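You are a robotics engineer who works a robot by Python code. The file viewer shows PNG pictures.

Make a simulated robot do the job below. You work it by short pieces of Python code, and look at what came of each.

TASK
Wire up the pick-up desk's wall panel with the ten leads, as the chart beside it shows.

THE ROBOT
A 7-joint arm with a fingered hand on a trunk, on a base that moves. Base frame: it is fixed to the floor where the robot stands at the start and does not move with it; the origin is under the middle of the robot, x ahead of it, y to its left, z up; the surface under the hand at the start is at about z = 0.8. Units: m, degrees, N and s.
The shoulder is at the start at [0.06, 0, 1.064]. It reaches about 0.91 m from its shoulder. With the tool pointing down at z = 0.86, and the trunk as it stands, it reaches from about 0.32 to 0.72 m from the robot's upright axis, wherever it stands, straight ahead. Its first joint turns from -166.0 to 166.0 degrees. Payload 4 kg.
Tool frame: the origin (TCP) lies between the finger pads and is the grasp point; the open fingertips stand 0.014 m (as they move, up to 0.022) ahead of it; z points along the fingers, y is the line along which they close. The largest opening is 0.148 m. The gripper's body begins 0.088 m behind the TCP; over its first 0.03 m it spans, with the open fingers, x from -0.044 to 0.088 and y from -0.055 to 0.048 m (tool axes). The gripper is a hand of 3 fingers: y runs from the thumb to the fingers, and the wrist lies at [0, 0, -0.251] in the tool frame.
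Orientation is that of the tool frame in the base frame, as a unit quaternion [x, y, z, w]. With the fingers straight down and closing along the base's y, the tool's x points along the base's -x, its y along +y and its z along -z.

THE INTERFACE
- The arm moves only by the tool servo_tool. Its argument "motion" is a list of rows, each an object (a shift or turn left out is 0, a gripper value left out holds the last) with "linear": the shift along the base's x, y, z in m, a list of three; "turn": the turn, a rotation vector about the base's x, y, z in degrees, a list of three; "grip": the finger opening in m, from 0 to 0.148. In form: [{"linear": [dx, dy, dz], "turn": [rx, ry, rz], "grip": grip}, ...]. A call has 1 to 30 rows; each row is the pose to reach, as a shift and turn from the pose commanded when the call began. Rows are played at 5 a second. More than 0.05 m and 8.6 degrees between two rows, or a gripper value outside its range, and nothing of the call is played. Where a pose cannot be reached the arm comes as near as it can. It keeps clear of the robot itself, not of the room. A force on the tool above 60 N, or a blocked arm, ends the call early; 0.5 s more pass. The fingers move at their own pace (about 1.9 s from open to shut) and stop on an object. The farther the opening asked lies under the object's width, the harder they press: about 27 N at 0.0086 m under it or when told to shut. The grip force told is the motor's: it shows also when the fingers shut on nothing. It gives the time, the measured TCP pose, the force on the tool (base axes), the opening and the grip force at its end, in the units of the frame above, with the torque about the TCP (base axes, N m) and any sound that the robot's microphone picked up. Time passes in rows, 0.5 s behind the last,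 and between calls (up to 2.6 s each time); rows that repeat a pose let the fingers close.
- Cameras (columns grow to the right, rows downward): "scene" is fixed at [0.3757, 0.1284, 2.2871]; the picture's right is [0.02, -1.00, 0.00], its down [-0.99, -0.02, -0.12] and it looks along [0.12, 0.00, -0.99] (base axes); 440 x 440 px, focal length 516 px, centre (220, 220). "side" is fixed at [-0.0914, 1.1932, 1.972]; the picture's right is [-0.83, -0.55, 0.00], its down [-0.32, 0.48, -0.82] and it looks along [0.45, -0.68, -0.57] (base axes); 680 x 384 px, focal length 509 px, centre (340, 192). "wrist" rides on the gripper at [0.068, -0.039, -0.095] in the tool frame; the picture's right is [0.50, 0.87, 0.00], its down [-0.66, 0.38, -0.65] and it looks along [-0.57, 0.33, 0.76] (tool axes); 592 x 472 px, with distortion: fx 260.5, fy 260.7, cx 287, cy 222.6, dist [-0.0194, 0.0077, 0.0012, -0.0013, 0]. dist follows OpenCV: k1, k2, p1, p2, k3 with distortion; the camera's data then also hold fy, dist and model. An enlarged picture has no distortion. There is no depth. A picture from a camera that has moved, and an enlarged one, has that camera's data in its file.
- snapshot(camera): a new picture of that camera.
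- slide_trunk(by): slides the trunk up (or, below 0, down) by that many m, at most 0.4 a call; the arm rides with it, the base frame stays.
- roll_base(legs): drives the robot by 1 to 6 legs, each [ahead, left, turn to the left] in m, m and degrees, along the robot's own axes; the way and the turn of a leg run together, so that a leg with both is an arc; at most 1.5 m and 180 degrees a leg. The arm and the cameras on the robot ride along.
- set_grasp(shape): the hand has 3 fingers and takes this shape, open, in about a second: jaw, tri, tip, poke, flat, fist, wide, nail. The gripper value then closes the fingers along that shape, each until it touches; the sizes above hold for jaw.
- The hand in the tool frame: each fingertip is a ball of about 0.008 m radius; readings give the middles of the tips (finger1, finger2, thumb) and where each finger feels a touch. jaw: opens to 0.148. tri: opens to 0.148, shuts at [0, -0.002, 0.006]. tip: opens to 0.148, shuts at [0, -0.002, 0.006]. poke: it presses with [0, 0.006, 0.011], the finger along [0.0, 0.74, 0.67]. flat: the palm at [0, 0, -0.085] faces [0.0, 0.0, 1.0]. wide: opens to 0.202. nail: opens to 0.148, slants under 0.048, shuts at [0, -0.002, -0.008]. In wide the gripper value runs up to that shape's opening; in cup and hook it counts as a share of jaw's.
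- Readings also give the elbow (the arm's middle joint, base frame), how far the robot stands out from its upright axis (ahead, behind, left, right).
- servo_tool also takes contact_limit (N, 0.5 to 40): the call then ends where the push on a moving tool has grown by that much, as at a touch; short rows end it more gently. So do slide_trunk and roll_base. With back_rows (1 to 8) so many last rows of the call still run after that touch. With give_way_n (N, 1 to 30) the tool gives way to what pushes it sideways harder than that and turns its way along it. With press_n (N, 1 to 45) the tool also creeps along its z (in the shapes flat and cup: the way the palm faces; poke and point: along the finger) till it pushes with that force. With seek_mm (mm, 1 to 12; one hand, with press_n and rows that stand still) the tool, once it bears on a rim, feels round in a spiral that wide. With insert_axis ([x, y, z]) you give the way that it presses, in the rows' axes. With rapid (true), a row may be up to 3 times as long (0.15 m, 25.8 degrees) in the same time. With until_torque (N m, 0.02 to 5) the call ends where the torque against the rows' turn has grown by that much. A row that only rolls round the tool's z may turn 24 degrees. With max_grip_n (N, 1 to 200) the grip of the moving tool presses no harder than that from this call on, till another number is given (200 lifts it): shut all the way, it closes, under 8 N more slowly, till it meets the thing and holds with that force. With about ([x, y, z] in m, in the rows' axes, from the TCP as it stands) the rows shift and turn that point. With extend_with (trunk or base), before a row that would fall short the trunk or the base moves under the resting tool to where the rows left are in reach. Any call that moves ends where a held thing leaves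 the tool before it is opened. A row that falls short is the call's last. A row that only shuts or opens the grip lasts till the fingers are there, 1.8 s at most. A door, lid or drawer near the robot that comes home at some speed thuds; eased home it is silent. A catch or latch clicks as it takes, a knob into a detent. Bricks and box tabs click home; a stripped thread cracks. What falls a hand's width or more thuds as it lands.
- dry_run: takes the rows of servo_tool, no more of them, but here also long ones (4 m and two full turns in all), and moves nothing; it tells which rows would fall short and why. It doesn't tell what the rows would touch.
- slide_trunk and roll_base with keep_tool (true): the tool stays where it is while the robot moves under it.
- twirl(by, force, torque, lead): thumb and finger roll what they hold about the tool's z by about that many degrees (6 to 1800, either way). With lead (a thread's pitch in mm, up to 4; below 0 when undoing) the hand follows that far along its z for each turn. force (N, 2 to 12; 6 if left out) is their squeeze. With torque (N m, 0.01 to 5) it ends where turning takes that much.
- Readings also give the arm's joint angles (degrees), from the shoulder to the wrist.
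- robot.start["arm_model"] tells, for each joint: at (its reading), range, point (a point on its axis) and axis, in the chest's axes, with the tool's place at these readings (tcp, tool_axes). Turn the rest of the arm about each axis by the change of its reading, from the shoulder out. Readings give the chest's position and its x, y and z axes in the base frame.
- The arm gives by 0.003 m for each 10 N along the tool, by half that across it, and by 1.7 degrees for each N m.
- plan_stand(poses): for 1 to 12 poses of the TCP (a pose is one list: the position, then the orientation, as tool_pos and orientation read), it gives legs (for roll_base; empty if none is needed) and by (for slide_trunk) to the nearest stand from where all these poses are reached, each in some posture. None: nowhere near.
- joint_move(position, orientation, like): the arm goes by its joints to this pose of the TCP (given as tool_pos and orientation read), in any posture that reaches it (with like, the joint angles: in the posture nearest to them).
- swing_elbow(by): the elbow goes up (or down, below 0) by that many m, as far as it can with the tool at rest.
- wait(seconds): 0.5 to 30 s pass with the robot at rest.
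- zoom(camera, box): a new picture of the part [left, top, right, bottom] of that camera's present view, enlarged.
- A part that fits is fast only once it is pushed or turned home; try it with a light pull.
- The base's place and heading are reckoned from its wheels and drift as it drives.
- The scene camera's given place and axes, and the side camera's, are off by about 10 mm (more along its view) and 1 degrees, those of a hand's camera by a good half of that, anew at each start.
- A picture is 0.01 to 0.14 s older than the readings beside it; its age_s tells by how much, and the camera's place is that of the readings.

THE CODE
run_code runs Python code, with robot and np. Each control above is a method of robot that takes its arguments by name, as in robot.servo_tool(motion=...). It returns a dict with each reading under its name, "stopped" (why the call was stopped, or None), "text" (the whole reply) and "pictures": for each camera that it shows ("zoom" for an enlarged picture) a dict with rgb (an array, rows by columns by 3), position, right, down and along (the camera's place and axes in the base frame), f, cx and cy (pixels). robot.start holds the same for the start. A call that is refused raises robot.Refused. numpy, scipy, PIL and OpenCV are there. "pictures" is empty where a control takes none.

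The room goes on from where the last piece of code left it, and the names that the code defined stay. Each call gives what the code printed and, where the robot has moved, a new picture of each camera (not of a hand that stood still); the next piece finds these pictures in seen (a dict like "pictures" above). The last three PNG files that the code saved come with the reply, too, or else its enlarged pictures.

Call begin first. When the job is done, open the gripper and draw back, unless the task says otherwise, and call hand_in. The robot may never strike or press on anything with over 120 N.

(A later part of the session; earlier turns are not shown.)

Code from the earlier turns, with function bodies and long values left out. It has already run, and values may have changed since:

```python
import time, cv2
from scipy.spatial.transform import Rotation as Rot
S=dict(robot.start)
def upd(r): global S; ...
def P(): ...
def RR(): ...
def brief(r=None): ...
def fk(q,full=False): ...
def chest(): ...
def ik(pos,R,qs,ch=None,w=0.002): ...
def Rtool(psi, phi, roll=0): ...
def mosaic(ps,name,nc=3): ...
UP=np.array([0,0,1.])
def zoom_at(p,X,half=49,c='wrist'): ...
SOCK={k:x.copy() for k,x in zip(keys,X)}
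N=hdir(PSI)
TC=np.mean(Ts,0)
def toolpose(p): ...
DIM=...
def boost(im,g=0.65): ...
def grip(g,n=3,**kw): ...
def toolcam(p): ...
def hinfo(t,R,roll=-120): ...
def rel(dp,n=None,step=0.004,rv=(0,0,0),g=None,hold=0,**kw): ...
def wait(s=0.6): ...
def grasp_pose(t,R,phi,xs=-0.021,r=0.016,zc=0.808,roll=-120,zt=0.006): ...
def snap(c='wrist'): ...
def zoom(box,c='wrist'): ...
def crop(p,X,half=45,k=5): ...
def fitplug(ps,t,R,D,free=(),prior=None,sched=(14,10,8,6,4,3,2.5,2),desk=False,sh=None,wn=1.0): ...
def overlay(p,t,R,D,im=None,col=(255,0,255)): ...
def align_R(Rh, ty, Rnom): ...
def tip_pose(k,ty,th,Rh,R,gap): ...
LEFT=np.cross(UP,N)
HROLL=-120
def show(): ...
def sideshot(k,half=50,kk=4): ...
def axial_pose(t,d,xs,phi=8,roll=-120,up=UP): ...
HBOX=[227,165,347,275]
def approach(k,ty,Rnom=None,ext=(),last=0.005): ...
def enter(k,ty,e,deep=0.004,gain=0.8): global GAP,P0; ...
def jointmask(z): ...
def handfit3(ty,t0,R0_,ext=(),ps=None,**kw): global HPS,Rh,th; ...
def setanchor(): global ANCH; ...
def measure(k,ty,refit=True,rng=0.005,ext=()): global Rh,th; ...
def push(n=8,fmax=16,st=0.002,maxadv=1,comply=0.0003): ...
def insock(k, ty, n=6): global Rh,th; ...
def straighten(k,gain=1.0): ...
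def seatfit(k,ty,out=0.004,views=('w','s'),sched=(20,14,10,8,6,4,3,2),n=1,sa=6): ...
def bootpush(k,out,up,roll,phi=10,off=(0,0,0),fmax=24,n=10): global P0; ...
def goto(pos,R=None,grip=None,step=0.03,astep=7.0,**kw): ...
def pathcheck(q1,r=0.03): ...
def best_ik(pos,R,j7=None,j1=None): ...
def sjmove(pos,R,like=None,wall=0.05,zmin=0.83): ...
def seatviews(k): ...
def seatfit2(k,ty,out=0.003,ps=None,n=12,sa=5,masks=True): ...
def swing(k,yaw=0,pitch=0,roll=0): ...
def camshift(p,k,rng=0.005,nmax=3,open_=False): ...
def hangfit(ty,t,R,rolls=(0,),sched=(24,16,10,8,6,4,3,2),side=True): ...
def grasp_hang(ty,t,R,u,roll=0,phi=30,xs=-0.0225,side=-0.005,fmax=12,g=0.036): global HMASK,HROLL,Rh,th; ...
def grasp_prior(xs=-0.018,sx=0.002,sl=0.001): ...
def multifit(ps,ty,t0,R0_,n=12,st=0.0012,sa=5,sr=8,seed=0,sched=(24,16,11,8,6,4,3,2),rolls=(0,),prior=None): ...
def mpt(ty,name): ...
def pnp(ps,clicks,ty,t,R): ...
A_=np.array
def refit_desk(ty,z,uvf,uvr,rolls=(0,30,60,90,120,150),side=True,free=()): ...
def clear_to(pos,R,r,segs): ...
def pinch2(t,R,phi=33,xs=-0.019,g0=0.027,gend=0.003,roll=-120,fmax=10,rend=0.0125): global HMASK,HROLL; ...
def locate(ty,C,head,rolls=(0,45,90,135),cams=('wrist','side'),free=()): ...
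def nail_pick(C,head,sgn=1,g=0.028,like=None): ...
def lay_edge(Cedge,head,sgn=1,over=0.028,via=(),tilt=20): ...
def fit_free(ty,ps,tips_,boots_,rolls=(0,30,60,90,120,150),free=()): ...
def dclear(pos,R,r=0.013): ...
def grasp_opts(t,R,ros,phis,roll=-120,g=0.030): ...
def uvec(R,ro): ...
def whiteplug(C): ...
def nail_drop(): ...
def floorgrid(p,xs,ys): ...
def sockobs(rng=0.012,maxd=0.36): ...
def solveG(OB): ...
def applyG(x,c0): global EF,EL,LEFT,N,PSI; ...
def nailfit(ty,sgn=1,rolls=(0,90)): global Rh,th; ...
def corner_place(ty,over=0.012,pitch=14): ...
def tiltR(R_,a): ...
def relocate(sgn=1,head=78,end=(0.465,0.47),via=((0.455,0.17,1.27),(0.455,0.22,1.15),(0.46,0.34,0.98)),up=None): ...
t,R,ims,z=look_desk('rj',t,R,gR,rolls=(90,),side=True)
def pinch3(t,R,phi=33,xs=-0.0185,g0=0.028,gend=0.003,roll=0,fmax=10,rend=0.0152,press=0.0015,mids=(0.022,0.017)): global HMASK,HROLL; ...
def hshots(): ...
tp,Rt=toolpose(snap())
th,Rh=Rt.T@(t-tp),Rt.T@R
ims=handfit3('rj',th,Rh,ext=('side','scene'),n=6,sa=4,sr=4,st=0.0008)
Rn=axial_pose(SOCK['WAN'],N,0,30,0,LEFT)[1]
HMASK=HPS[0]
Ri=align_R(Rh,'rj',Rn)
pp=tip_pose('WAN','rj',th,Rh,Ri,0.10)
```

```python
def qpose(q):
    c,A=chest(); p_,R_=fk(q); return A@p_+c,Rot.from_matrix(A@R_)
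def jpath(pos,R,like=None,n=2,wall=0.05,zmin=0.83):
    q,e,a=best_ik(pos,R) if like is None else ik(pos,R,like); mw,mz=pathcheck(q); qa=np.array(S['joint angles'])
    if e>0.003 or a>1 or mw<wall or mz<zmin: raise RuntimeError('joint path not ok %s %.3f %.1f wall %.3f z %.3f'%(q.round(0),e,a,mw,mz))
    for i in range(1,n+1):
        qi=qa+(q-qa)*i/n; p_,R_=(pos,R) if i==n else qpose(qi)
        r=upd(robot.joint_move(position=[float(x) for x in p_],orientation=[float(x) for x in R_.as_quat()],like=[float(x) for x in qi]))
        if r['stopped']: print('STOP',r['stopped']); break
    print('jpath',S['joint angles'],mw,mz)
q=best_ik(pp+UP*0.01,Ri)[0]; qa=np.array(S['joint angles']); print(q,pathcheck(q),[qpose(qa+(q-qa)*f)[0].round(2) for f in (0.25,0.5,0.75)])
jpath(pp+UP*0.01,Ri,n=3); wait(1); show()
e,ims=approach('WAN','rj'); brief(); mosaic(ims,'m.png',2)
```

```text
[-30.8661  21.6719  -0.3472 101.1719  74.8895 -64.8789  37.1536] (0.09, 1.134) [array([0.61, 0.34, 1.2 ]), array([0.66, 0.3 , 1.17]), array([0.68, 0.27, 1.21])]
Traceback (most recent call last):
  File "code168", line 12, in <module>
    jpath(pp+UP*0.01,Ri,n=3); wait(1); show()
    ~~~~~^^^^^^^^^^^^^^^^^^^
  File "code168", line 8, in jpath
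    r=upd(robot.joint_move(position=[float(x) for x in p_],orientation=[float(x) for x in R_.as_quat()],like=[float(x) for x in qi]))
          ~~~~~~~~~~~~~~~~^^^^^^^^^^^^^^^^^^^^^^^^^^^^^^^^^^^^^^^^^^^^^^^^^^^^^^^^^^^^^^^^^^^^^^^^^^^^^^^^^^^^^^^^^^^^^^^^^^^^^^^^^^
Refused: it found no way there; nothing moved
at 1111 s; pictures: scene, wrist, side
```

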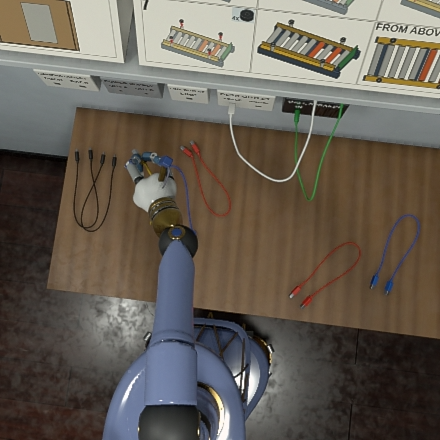

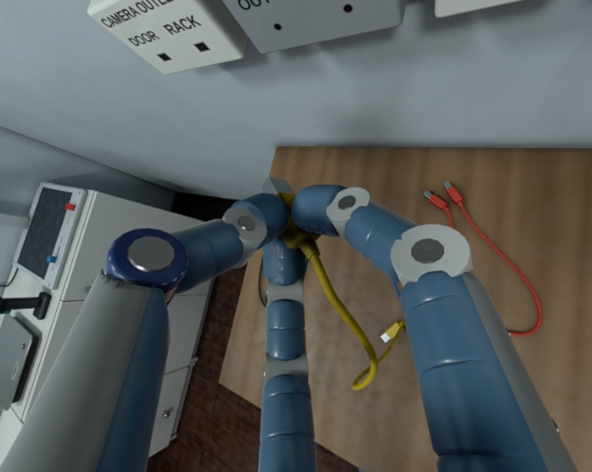

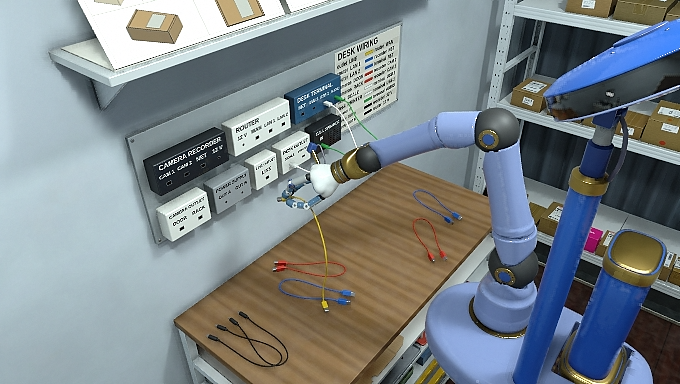

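```python
brief(); qa=np.array(S['joint angles'])
for f in (0.2,0.45,0.6,1.0):
    qi=qa+(q-qa)*f; p_,R_=qpose(qi)
    try:
        r=upd(robot.joint_move(position=[float(x) for x in p_],orientation=[float(x) for x in R_.as_quat()],like=[float(x) for x in qi])); print(f,qi.round(0),S['joint angles'])
    except robot.Refused as ex: print(f,qi.round(0),p_,ex)
show()
```

```text
t 1110.7 pos [0.6302, 0.3247, 1.1856] F [0.2, 0.2, 0.8] T [0.01, 0.03, -0.01] gap 0.01 gf 9.9 stop None J [-1.7, 10.7, 4.7, 113.3, 88.6, 21.4, 49.3]
0.2 [ -8.  13.   4. 111.  86.   4.  47.] [-6.9, 12.9, 4.2, 110.9, 83.3, 4.1, 49.2]
0.45 [-15.  16.   2. 108.  82. -17.  44.] [-12.2, 15.6, 5.2, 108.1, 81.2, -17.8, 44.5]
0.6 [-19.  17.   2. 106.  80. -30.  42.] [-18.9, 17.2, 1.9, 106.4, 79.3, -30.2, 43.0]
1.0 [-31.  22.  -0. 101.  75. -65.  37.] [-29.9, 21.5, 0.6, 101.2, 74.8, -64.9, 37.0]
t 1115.6 pos [0.661, 0.2696, 1.2903] F(n,l,u) [-0.5 -0.2  0. ] gap 0.0099 gf 10.6 r [11.9 12.1  7. ] touch XXX
at 1116 s; pictures: scene, wrist, side
```

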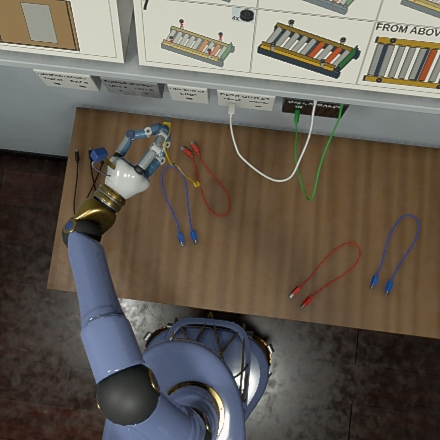

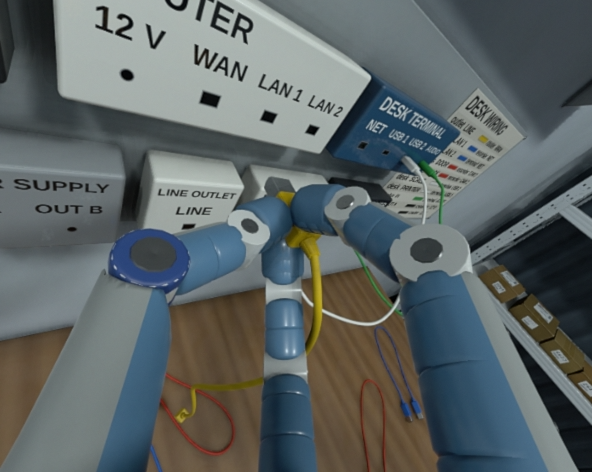

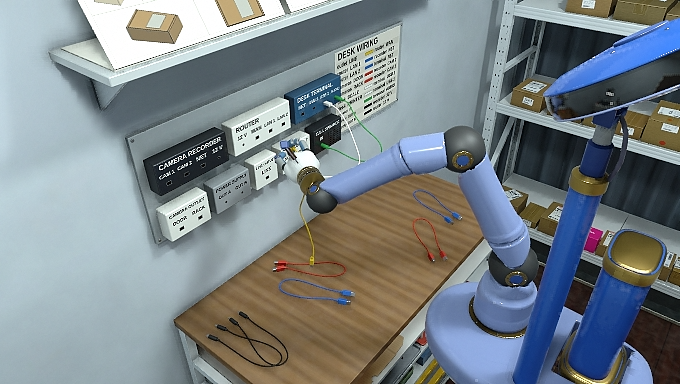

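```python
def jpath(pos,R,like=None,n=4,wall=0.05,zmin=0.83):
    q,e,a=best_ik(pos,R) if like is None else ik(pos,R,like); mw,mz=pathcheck(q); qa=np.array(S['joint angles'])
    if e>0.003 or a>1 or mw<wall or mz<zmin: raise RuntimeError('joint path not ok %s %.3f %.1f wall %.3f z %.3f'%(q.round(0),e,a,mw,mz))
    f=0; st=1/n
    while f<1-1e-6:
        f1=min(1,f+st); qi=qa+(q-qa)*f1; p_,R_=(pos,R) if f1>1-1e-6 else qpose(qi)
        try: r=upd(robot.joint_move(position=[float(x) for x in p_],orientation=[float(x) for x in R_.as_quat()],like=[float(x) for x in qi]))
        except robot.Refused:
            st/=2
            if st<0.03: raise
            continue
        f=f1
        if r['stopped']: raise RuntimeError(r['stopped'])
    print('jpath',S['joint angles'],mw,mz)
e,ims=approach('WAN','rj'); brief(); mosaic(ims,'m.png',2)
```

```text
WAN: cam [1.2 0.4 0.1] ['LAN1', 'RT12', 'LAN2'] 1.76 | err n,l,u [14.68  1.32 -0.51] | plug ypr [-1.6  1.6 -0.1] | fit 0.47 front(fwd,left,up) [22.4  -1.34  2.89] yaw,tilt,roll [-2.5 27.8 89.3] gap 0.0104
WAN: cam [ 1.  -0.   0.2] ['RT12', 'TNET'] 1.52 | err n,l,u [5.58 1.22 0.03] | plug ypr [ 0.1 -0.4  0.1] | fit 0.40 front(fwd,left,up) [22.32 -1.39  2.56] yaw,tilt,roll [-2.1 27.9 89.2] gap 0.0103
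t 1125.6 pos [0.7531, 0.2578, 1.2789] F [-0.3, 0.1, -0.4] T [0.06, -0.03, 0.0] gap 0.0103 gf 10.0 stop None J [-25.0, 34.1, -0.2, 82.0, 75.3, -56.6, 30.3]
at 1126 s; pictures: scene, wrist, side, m.png
```

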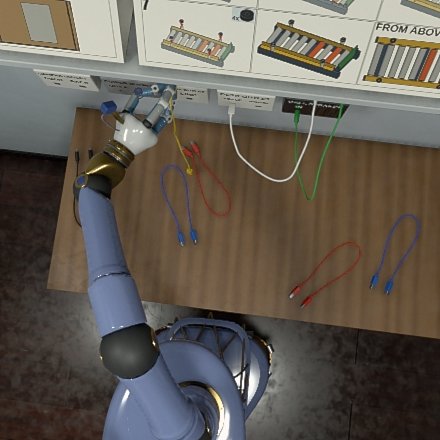

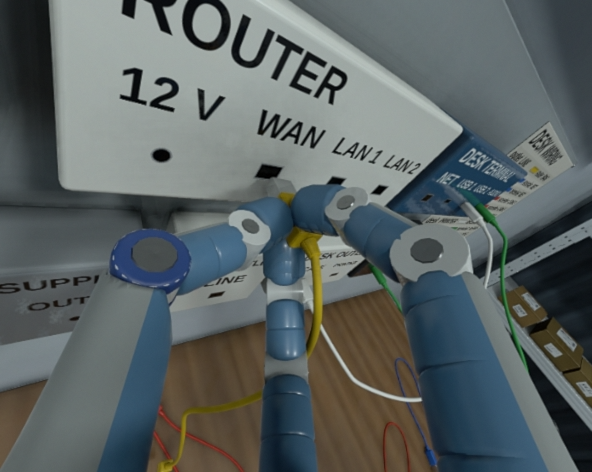

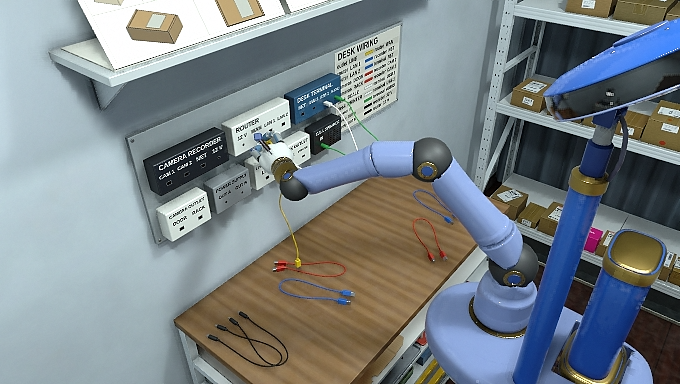

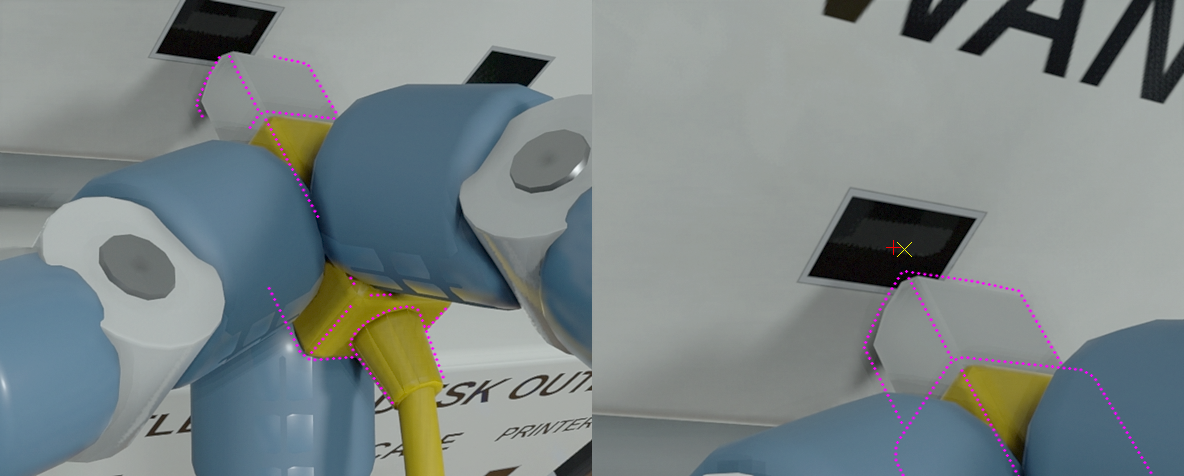

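```python
ok=enter('WAN','rj',e,deep=0.005)
got=push(4,fmax=13,maxadv=0.016) if ok else False
e2,ims=measure('WAN','rj'); mosaic(ims,'m.png',2)
```

```text
t 1129.6 pos [0.7585, 0.2585, 1.2781] F(n,l,u) [-1.7  0.5 -0.3] gap 0.0097 gf 9.7 r [11.3 12.3  6.3] touch XXX
adv -0.2 STOP
WAN: cam [ 1.1 -0.2  0.6] ['RT12', 'TNET'] 0.94 | err n,l,u [ 0.42 -0.7  -1.58] | plug ypr [-1.4  1.5  0.3] | fit 0.38 front(fwd,left,up) [22.56 -1.91  2.46] yaw,tilt,roll [-4.4 26.4 90.4] gap 0.0095
at 1131 s; pictures: scene, wrist, side, m.png
```

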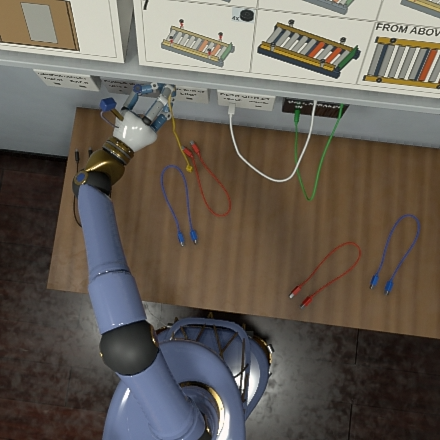

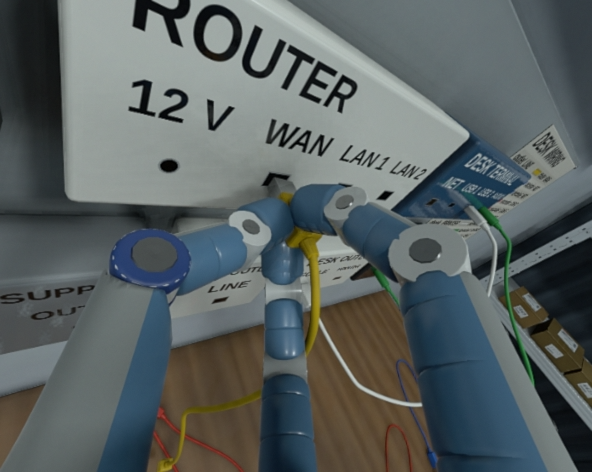

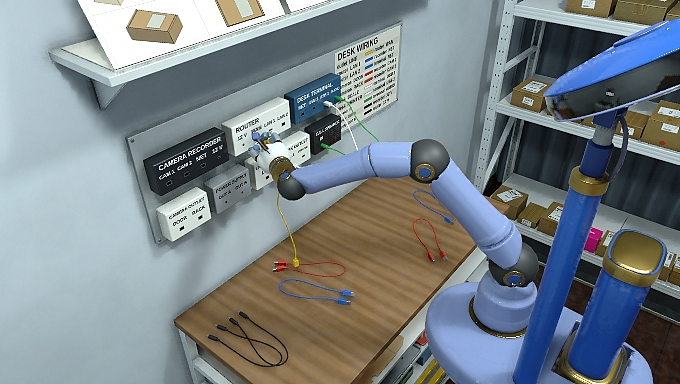

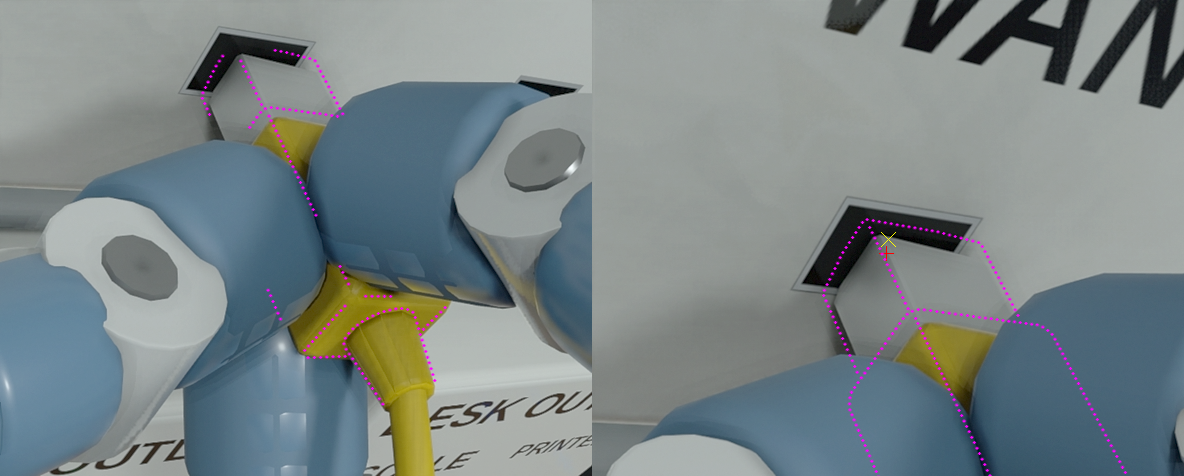

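```python
got=push(3,fmax=7,st=0.0015,maxadv=0.016)
e2,ims=measure('WAN','rj'); mosaic([ims[0],boost(zoom_at(snap(),SOCK['WAN']-N*0.005)['rgb'])],'m.png',2)
```

```text
adv 0.2 [-4.2  0.3 -1. ] gap 0.0095  
    adv 2.1 [-6.2  1.6 -0.4] gap 0.0094  
    adv 2.7 [-7.3  1.9 -0.1] gap 0.0094  
WAN: cam [1.5 0.6 0.3] ['RT12'] 0.91 | err n,l,u [-0.66 -1.84 -2.  ] | plug ypr [-3.   3.4  0. ] | fit 0.40 front(fwd,left,up) [22.34 -2.09  1.77] yaw,tilt,roll [-6.4 24.8 90.9] gap 0.0094
at 1135 s; pictures: scene, wrist, side, m.png
```

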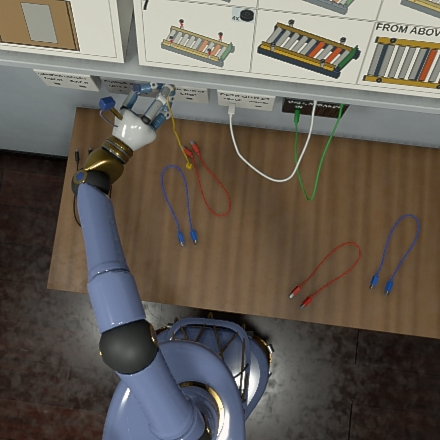

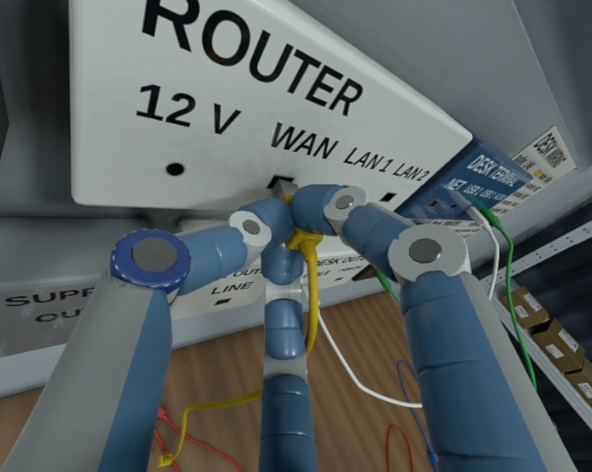

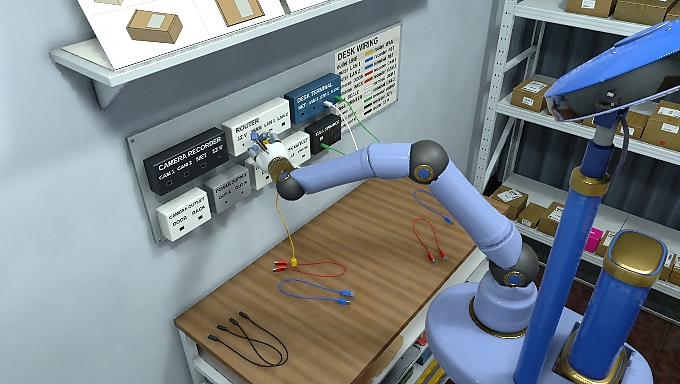

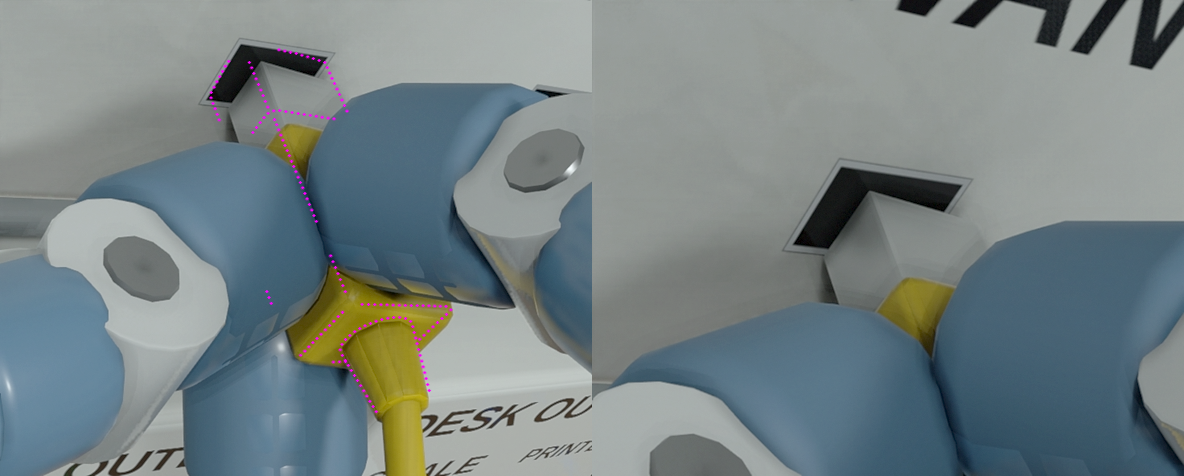

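```python
rel(-N*0.012,step=0.002); rel(-N*0.09,step=0.012); wait(1); show(); HMASK=None
ims=handfit3('rj',th,Rh,ext=('scene',),n=10,sa=5,sr=3,st=0.001)
mosaic(ims+[boost(crop(zoom_at(snap('side'),P(),57,'side'),P()+N*0.015,55,4)['rgb'])],'m.png',3)
```

```text
t 1139.0 pos [0.663, 0.2706, 1.2782] F(n,l,u) [-0.  -0.1 -0.2] gap 0.0093 gf 9.8 r [11.9 12.6  6.3] touch XXX
    front(fwd,left,up) [24.77 -0.01  0.17] yaw,tilt,roll [-4.1 23.5 98. ] 0.39 [array([0.5, 0.3])]
    front(fwd,left,up) [23.48 -0.19  0.06] yaw,tilt,roll [ -1.5  20.9 100.2] 0.37 [array([0.5, 1.6])]
    front(fwd,left,up) [23.47 -0.18  0.06] yaw,tilt,roll [ -1.5  20.9 100.2] 0.37 [array([0.5, 1.6])]
at 1141 s; pictures: scene, wrist, side, m.png
```

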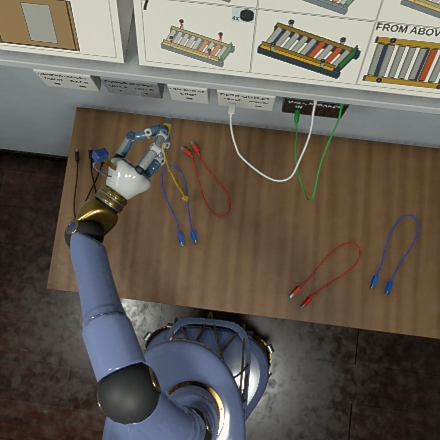

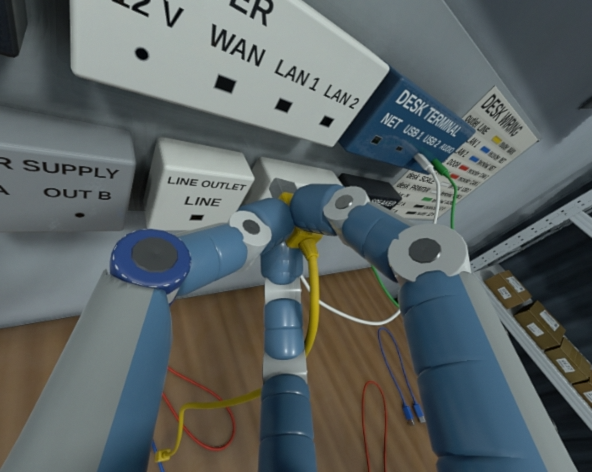

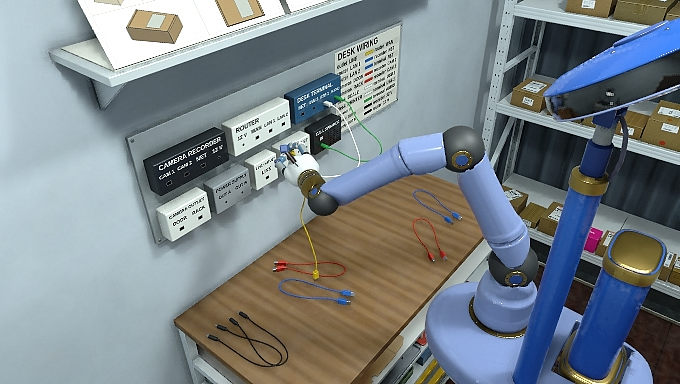

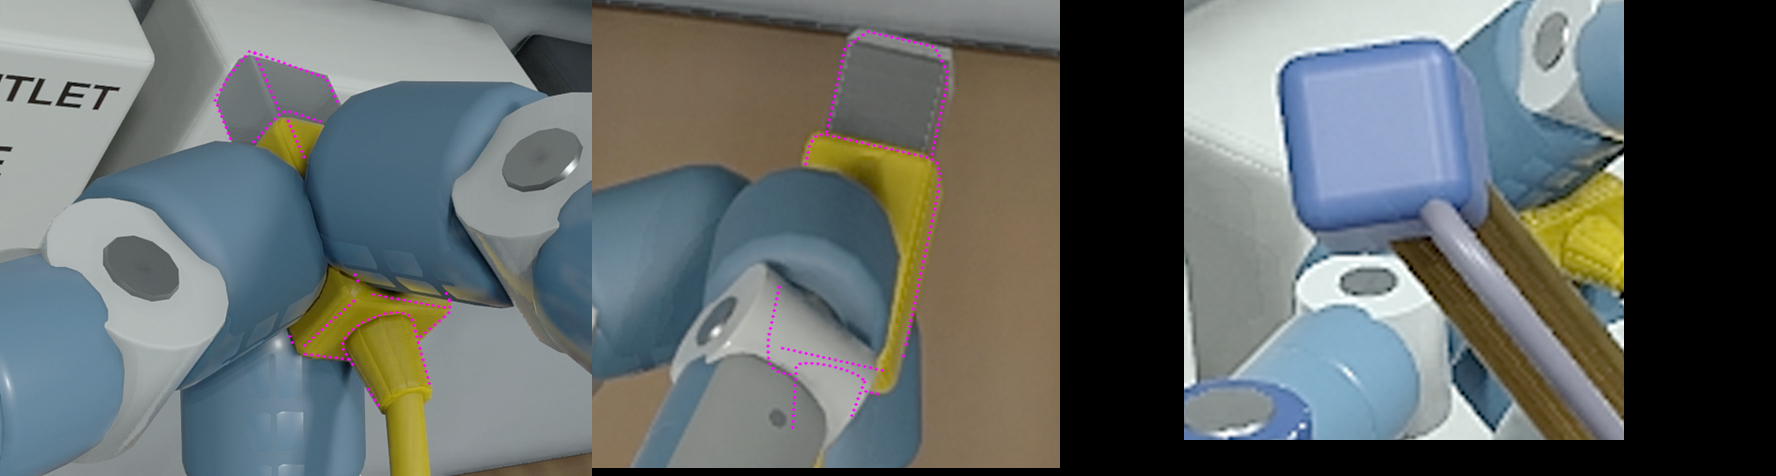

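```python
def big(p,k=2,grid=50):
    im=cv2.resize(boost(p['rgb']),None,fx=k,fy=k,interpolation=cv2.INTER_CUBIC); return im
mosaic([big(HPS[0])[60:900,400:1000],big(HPS[1])[20:860,250:850]],'m.png',2)
```

```text
at 1141 s; pictures: m.png
```

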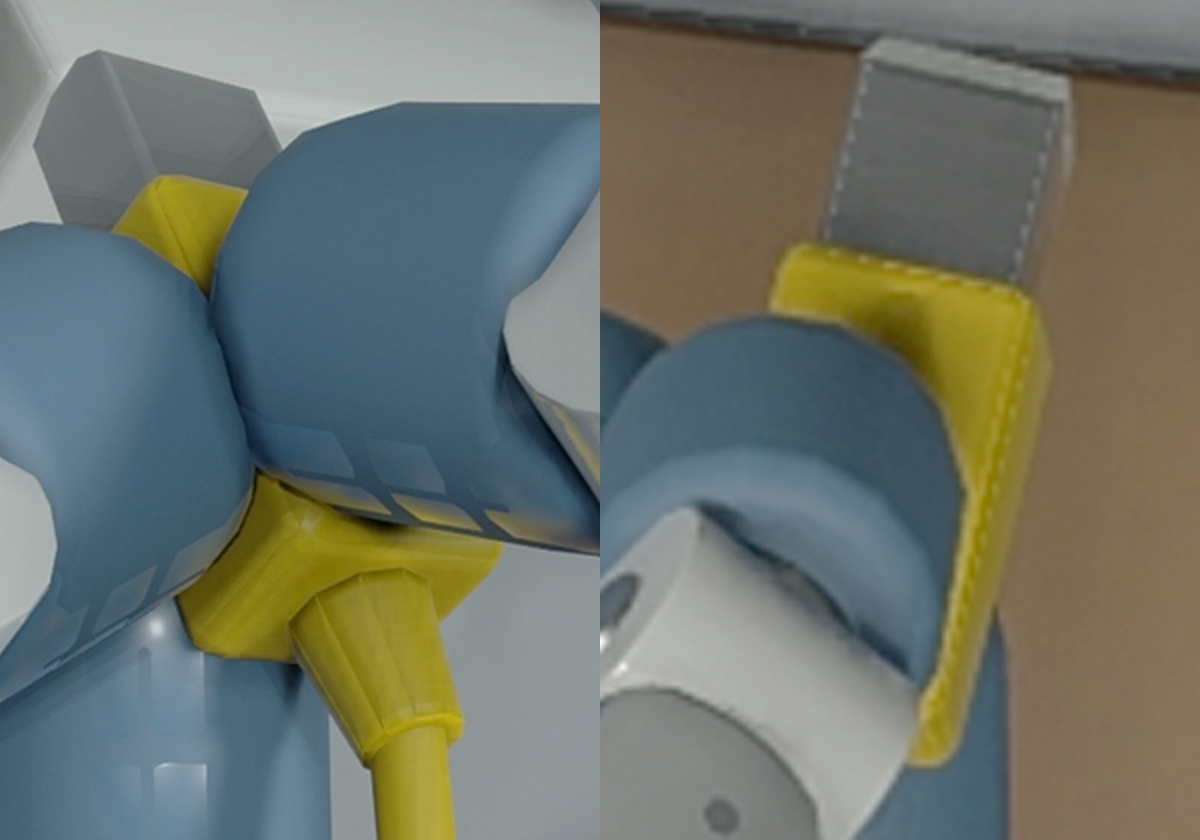

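```python
_mpt=mpt
def mpt(ty,name):
    D=DIM[ty]
    if name[0]=='c':
        s={'A':(1,1),'B':(-1,1),'C':(1,-1),'D':(-1,-1)}[name[1]]; return np.array([D['nl']-D['cl'],s[0]*D['nw']/2,s[1]*D['nh']/2])
    return _mpt(ty,name)
def zup(Rh):
    return Rh if (RR().as_matrix()@Rh)[2,2]>0 else Rh@np.diag([1,-1,-1.])
w=lambda u,v:A_([(u+400)/2,(v+60)/2]); s_=lambda u,v:A_([(u-600+250)/2,(v+20)/2])
cl=[(0,'cA',w(100,50)),(0,'cB',w(253,91)),(0,'cC',w(34,147)),(0,'fA',w(160,174)),(0,'rA',w(308,522)),(0,'rB',w(503,553)),(0,'rC',w(198,655)),(0,'bO',w(414,742)),
(1,'cA',s_(862,66)),(1,'cB',s_(1063,105)),(1,'fA',s_(797,242)),(1,'fB',s_(1032,293)),(1,'rD',s_(955,768))]
t_,R_=pnp(HPS,cl,'rj',th,zup(Rh)); print(hinfo(t_,R_,0))
ims0=[overlay(dict(p,SH=np.zeros(2)),t_,R_,DIM['rj']) for p in HPS]
t2,R2,D,sco=fitplug(HPS,t_,R_,DIM['rj'],sched=(5,4,3,2,2)); print(hinfo(t2,R2,0),sco,HPS[1]['SH'])
mosaic(ims0+[overlay(p,t2,R2,D) for p in HPS],'m.png',2)
```

```text
pnp res [-1. -1.  0. -1. -3. -2. -5. -9.  1.  2.  4. -3. -6. -2. -2. -3. -1.  7.  1.  9. -0.  2.  6.  3.  4.  4.]
front(fwd,left,up) [24.87 -0.04  0.21] yaw,tilt,roll [-3.8 23.1 93. ]
front(fwd,left,up) [24.8   0.17 -0.16] yaw,tilt,roll [-3.7 22.7 91.2] 0.4771502308776953 [0.0005 0.0004]
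at 1141 s; pictures: m.png
```

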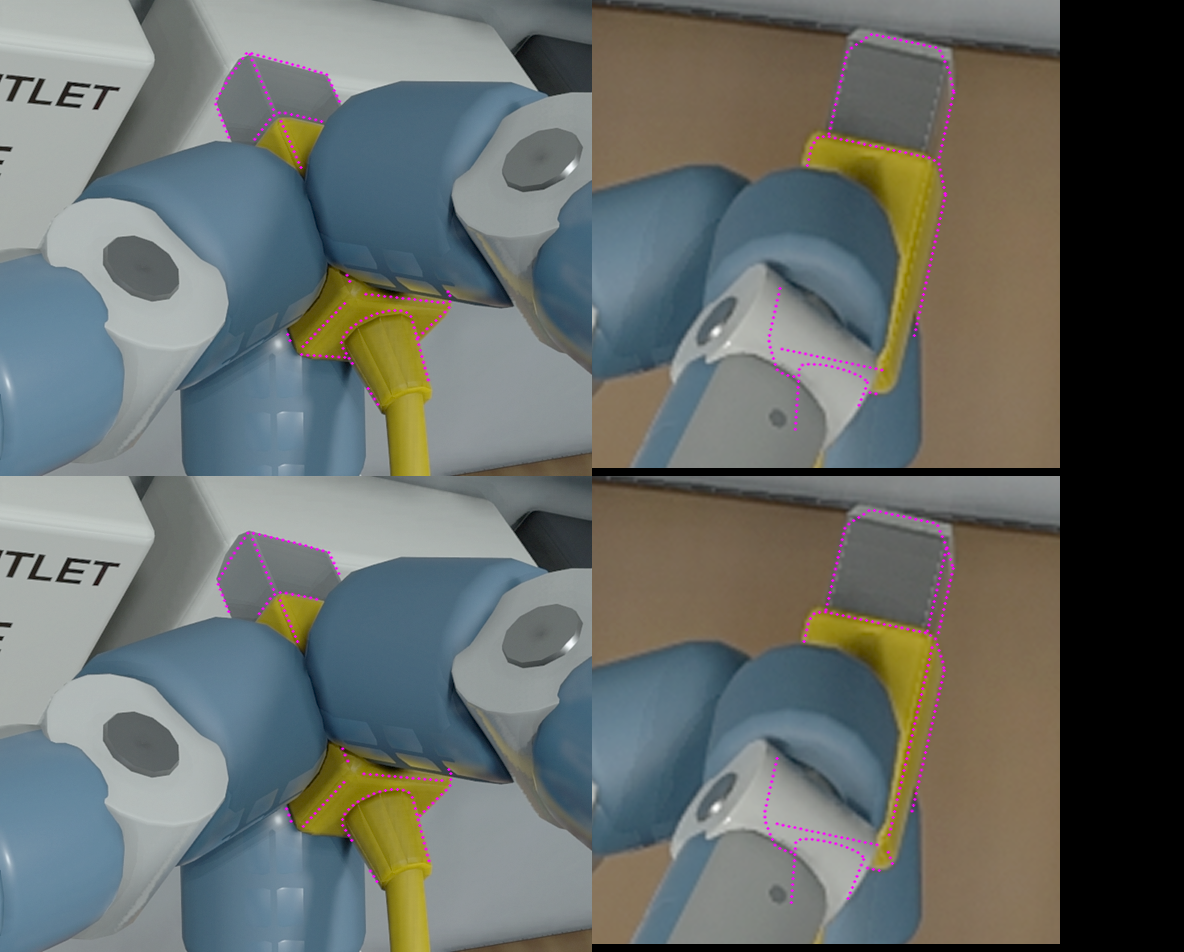

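```python
th,Rh=(t_+t2)/2,R2; v=th-TC; th=th-v/np.linalg.norm(v)*0.0005; setanchor(); HMASK=HPS[0]
def approach2(k,ty,last=0.004,refit=False):
    Ri=align_R(Rh,ty,RR()); pp=tip_pose(k,ty,th,Rh,Ri,0.016); d=(pp-P())@N
    if d>0.03: goto(pp-N*min(d,0.06),Ri,step=0.012,astep=4); goto(pp-N*0.015,Ri,step=0.01)
    wait(0.5); goto(pp,Ri,step=0.005,astep=3,contact_limit=4)
    e,ims=measure(k,ty,refit=refit)
    Ri=align_R(Rh,ty,RR()); rv=np.degrees((Ri*RR().inv()).as_rotvec()); tipv=th+Rh[:,0]*DIM[ty]['nl']
    rel(e-N*last-(Ri.apply(tipv)-RR().apply(tipv)),rv=rv,step=0.003,contact_limit=3)
    return measure(k,ty,refit=refit)
e,ims=approach2('WAN','rj'); z=toolcam(zoom(HBOX)); mosaic([overlay(z,th,Rh,DIM['rj'])]+ims,'m.png',2)
```

```text
WAN: cam [ 1.9 -1.2  0.9] ['LAN1', 'RT12', 'TNET'] 1.72 | err n,l,u [14.73  2.13  1.23] | plug ypr [-0.4 -0.1 -0.4] | fit 0.00 front(fwd,left,up) [24.43 -0.18  0.18] yaw,tilt,roll [-3.7 22.7 91.2] gap 0.0093
WAN: cam [ 1.2  0.3 -0.1] ['RT12'] 1.17 | err n,l,u [ 4.75 -0.48 -0.38] | plug ypr [-0.3 -0.1  0.1] | fit 0.00 front(fwd,left,up) [24.43 -0.18  0.18] yaw,tilt,roll [-3.7 22.7 91.2] gap 0.0093
at 1148 s; pictures: scene, wrist, side, m.png
```

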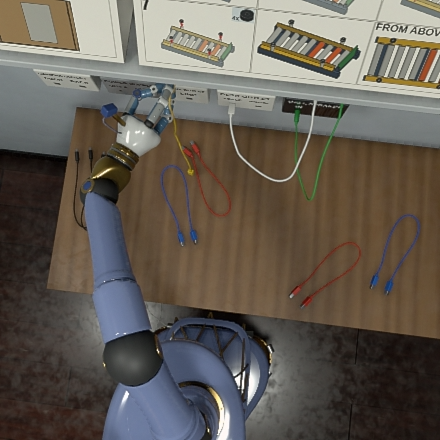

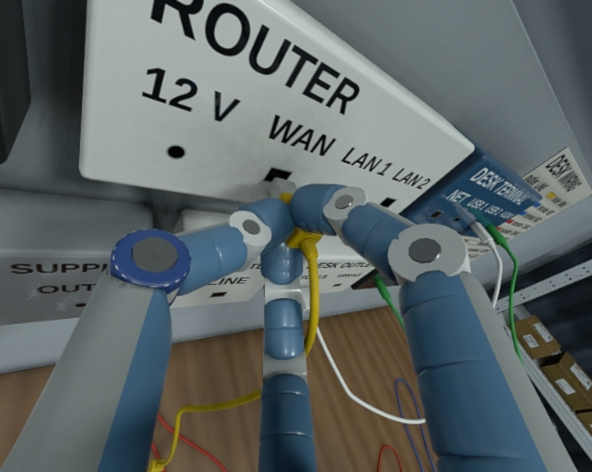

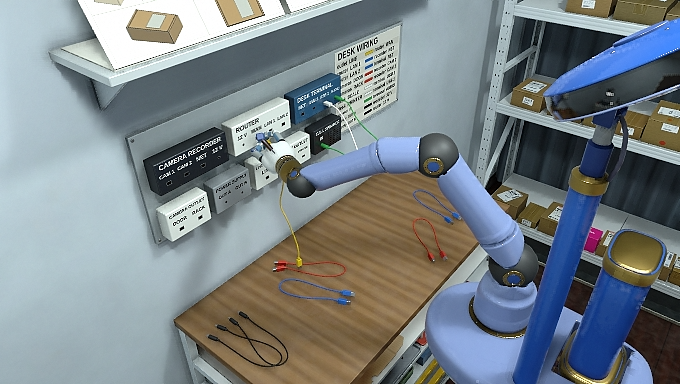

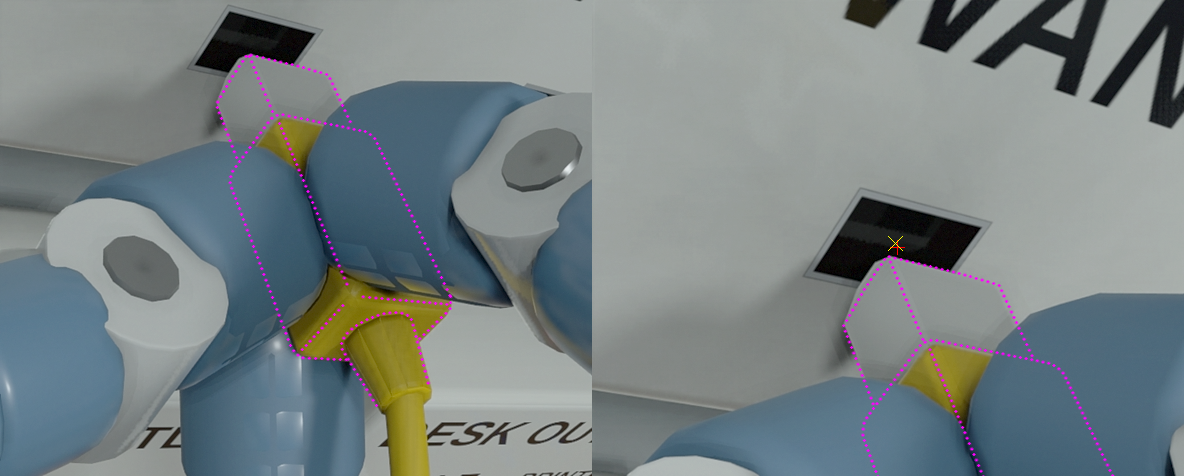

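```python
ok=enter('WAN','rj',e,deep=0.006,gain=0.5)
im0=boost(zoom_at(snap(),SOCK['WAN']-N*0.005)['rgb'])
got=push(4,fmax=13,maxadv=0.016) if ok else False
mosaic([im0,boost(zoom_at(snap(),SOCK['WAN']-N*0.005)['rgb'])],'m.png',2)
```

```text
t 1152.5 pos [0.7602, 0.2589, 1.2806] F(n,l,u) [-0.3  0.2  0.2] gap 0.0092 gf 10.0 r [11.9 12.6  6.3] touch XXX
adv 2.2 STOP
at 1153 s; pictures: scene, wrist, side, m.png
```

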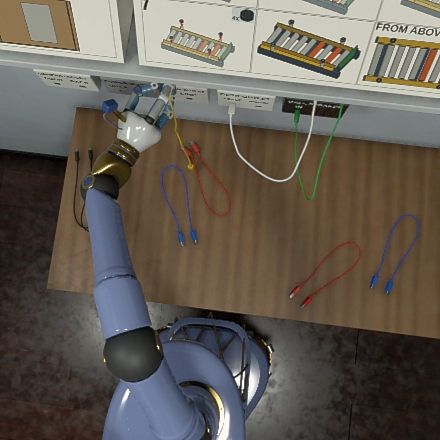

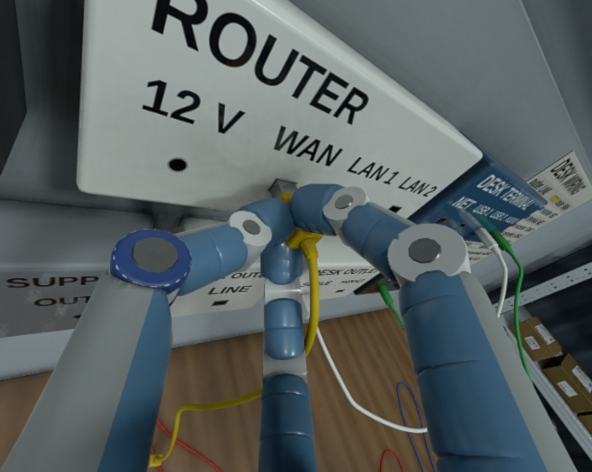

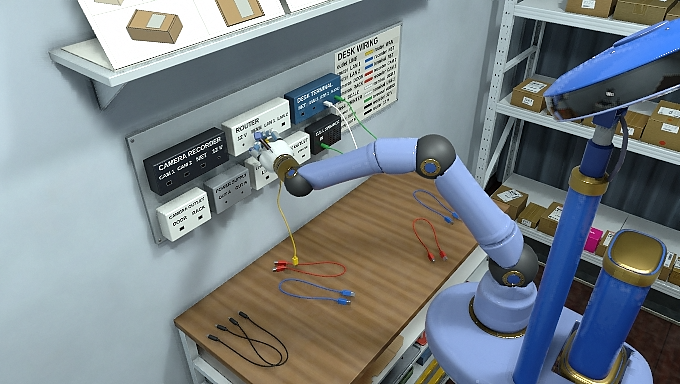

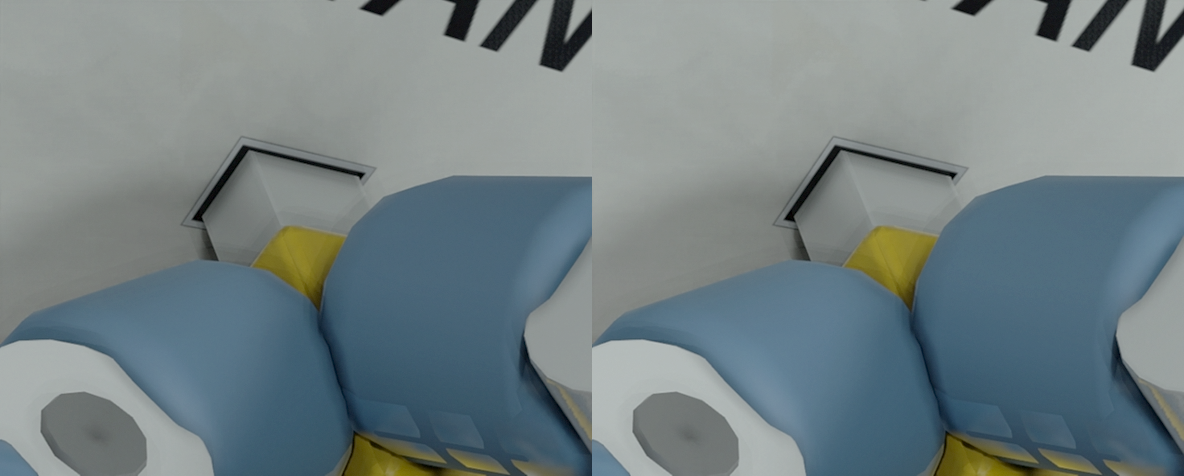

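```python
got=push(7,fmax=14,st=0.002,maxadv=0.0165)
show(); mosaic([boost(zoom(HBOX)['rgb']),sideshot('WAN')],'m.png',2)
```

```text
adv 4.1 [-2.7  1.  -0.3] gap 0.0095  
    adv 5.6 [-2.3  0.8  0.1] gap 0.0095  
    adv 7.1 [-4.5  0.4 -0.7] gap 0.0095  
    adv 8.4 [-6.6  0.8  0.5] gap 0.0095  
    adv 10.4 [-9.   1.4 -0.4] gap 0.0095  
    adv 10.2 [-11.5   1.3  -0.5] gap 0.0095  
    adv 11.7 [-13.    1.1  -1.2] gap 0.0095  
t 1160.9 pos [0.7701, 0.2617, 1.2814] F(n,l,u) [-13.    1.1  -1.2] gap 0.0095 gf 9.8 r [11.6 12.2  3.9] touch XXX
at 1161 s; pictures: scene, wrist, side, m.png
```

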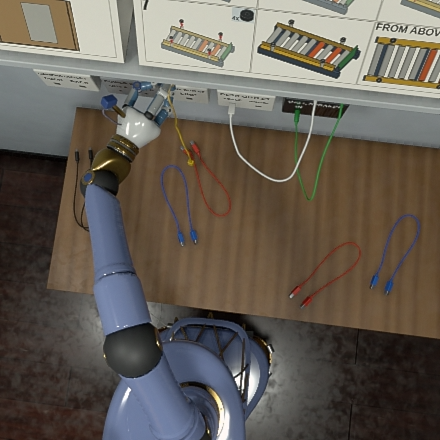

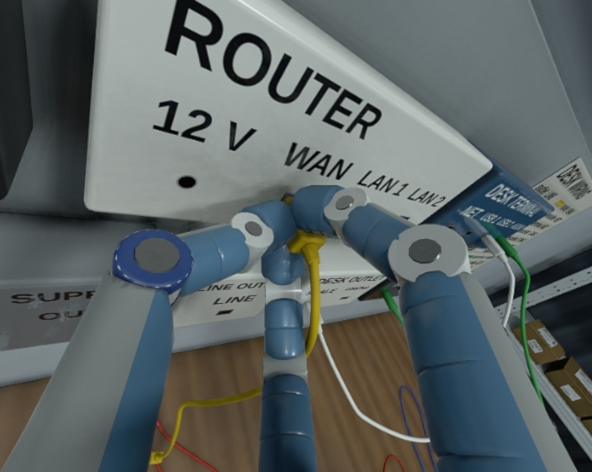

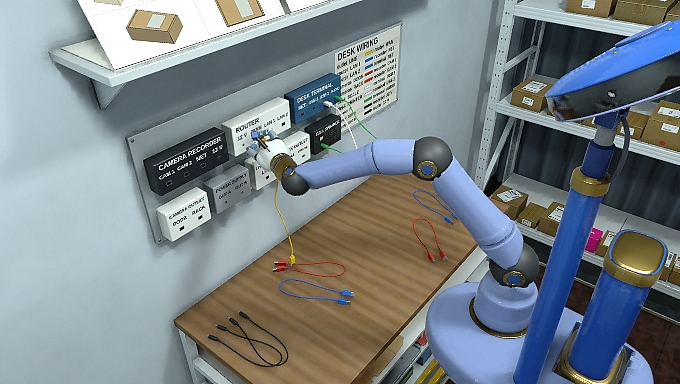

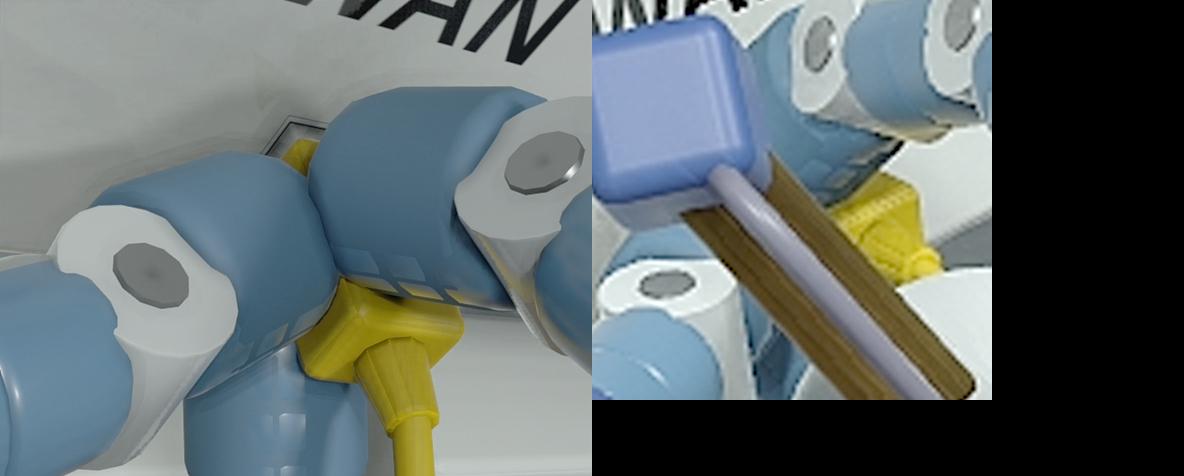

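```python
got=push(4,fmax=18,st=0.0015,maxadv=0.018)
show(); mosaic([boost(zoom(HBOX)['rgb'])],'m.png',2)
```

```text
adv 12.8 [-13.9   0.8  -0.3] gap 0.0096  
    adv 12.8 [-14.7   0.5  -0.4] gap 0.0096  
    adv 14.6 [-13.7   0.3  -0.6] gap 0.0096  
    adv 16.6 [-14.    0.6  -1. ] gap 0.0096  
t 1165.0 pos [0.7751, 0.2619, 1.2824] F(n,l,u) [-14.    0.6  -1. ] gap 0.0096 gf 10.1 r [11.1 12.2  2.6] touch XXX
at 1165 s; pictures: scene, wrist, side, m.png
```

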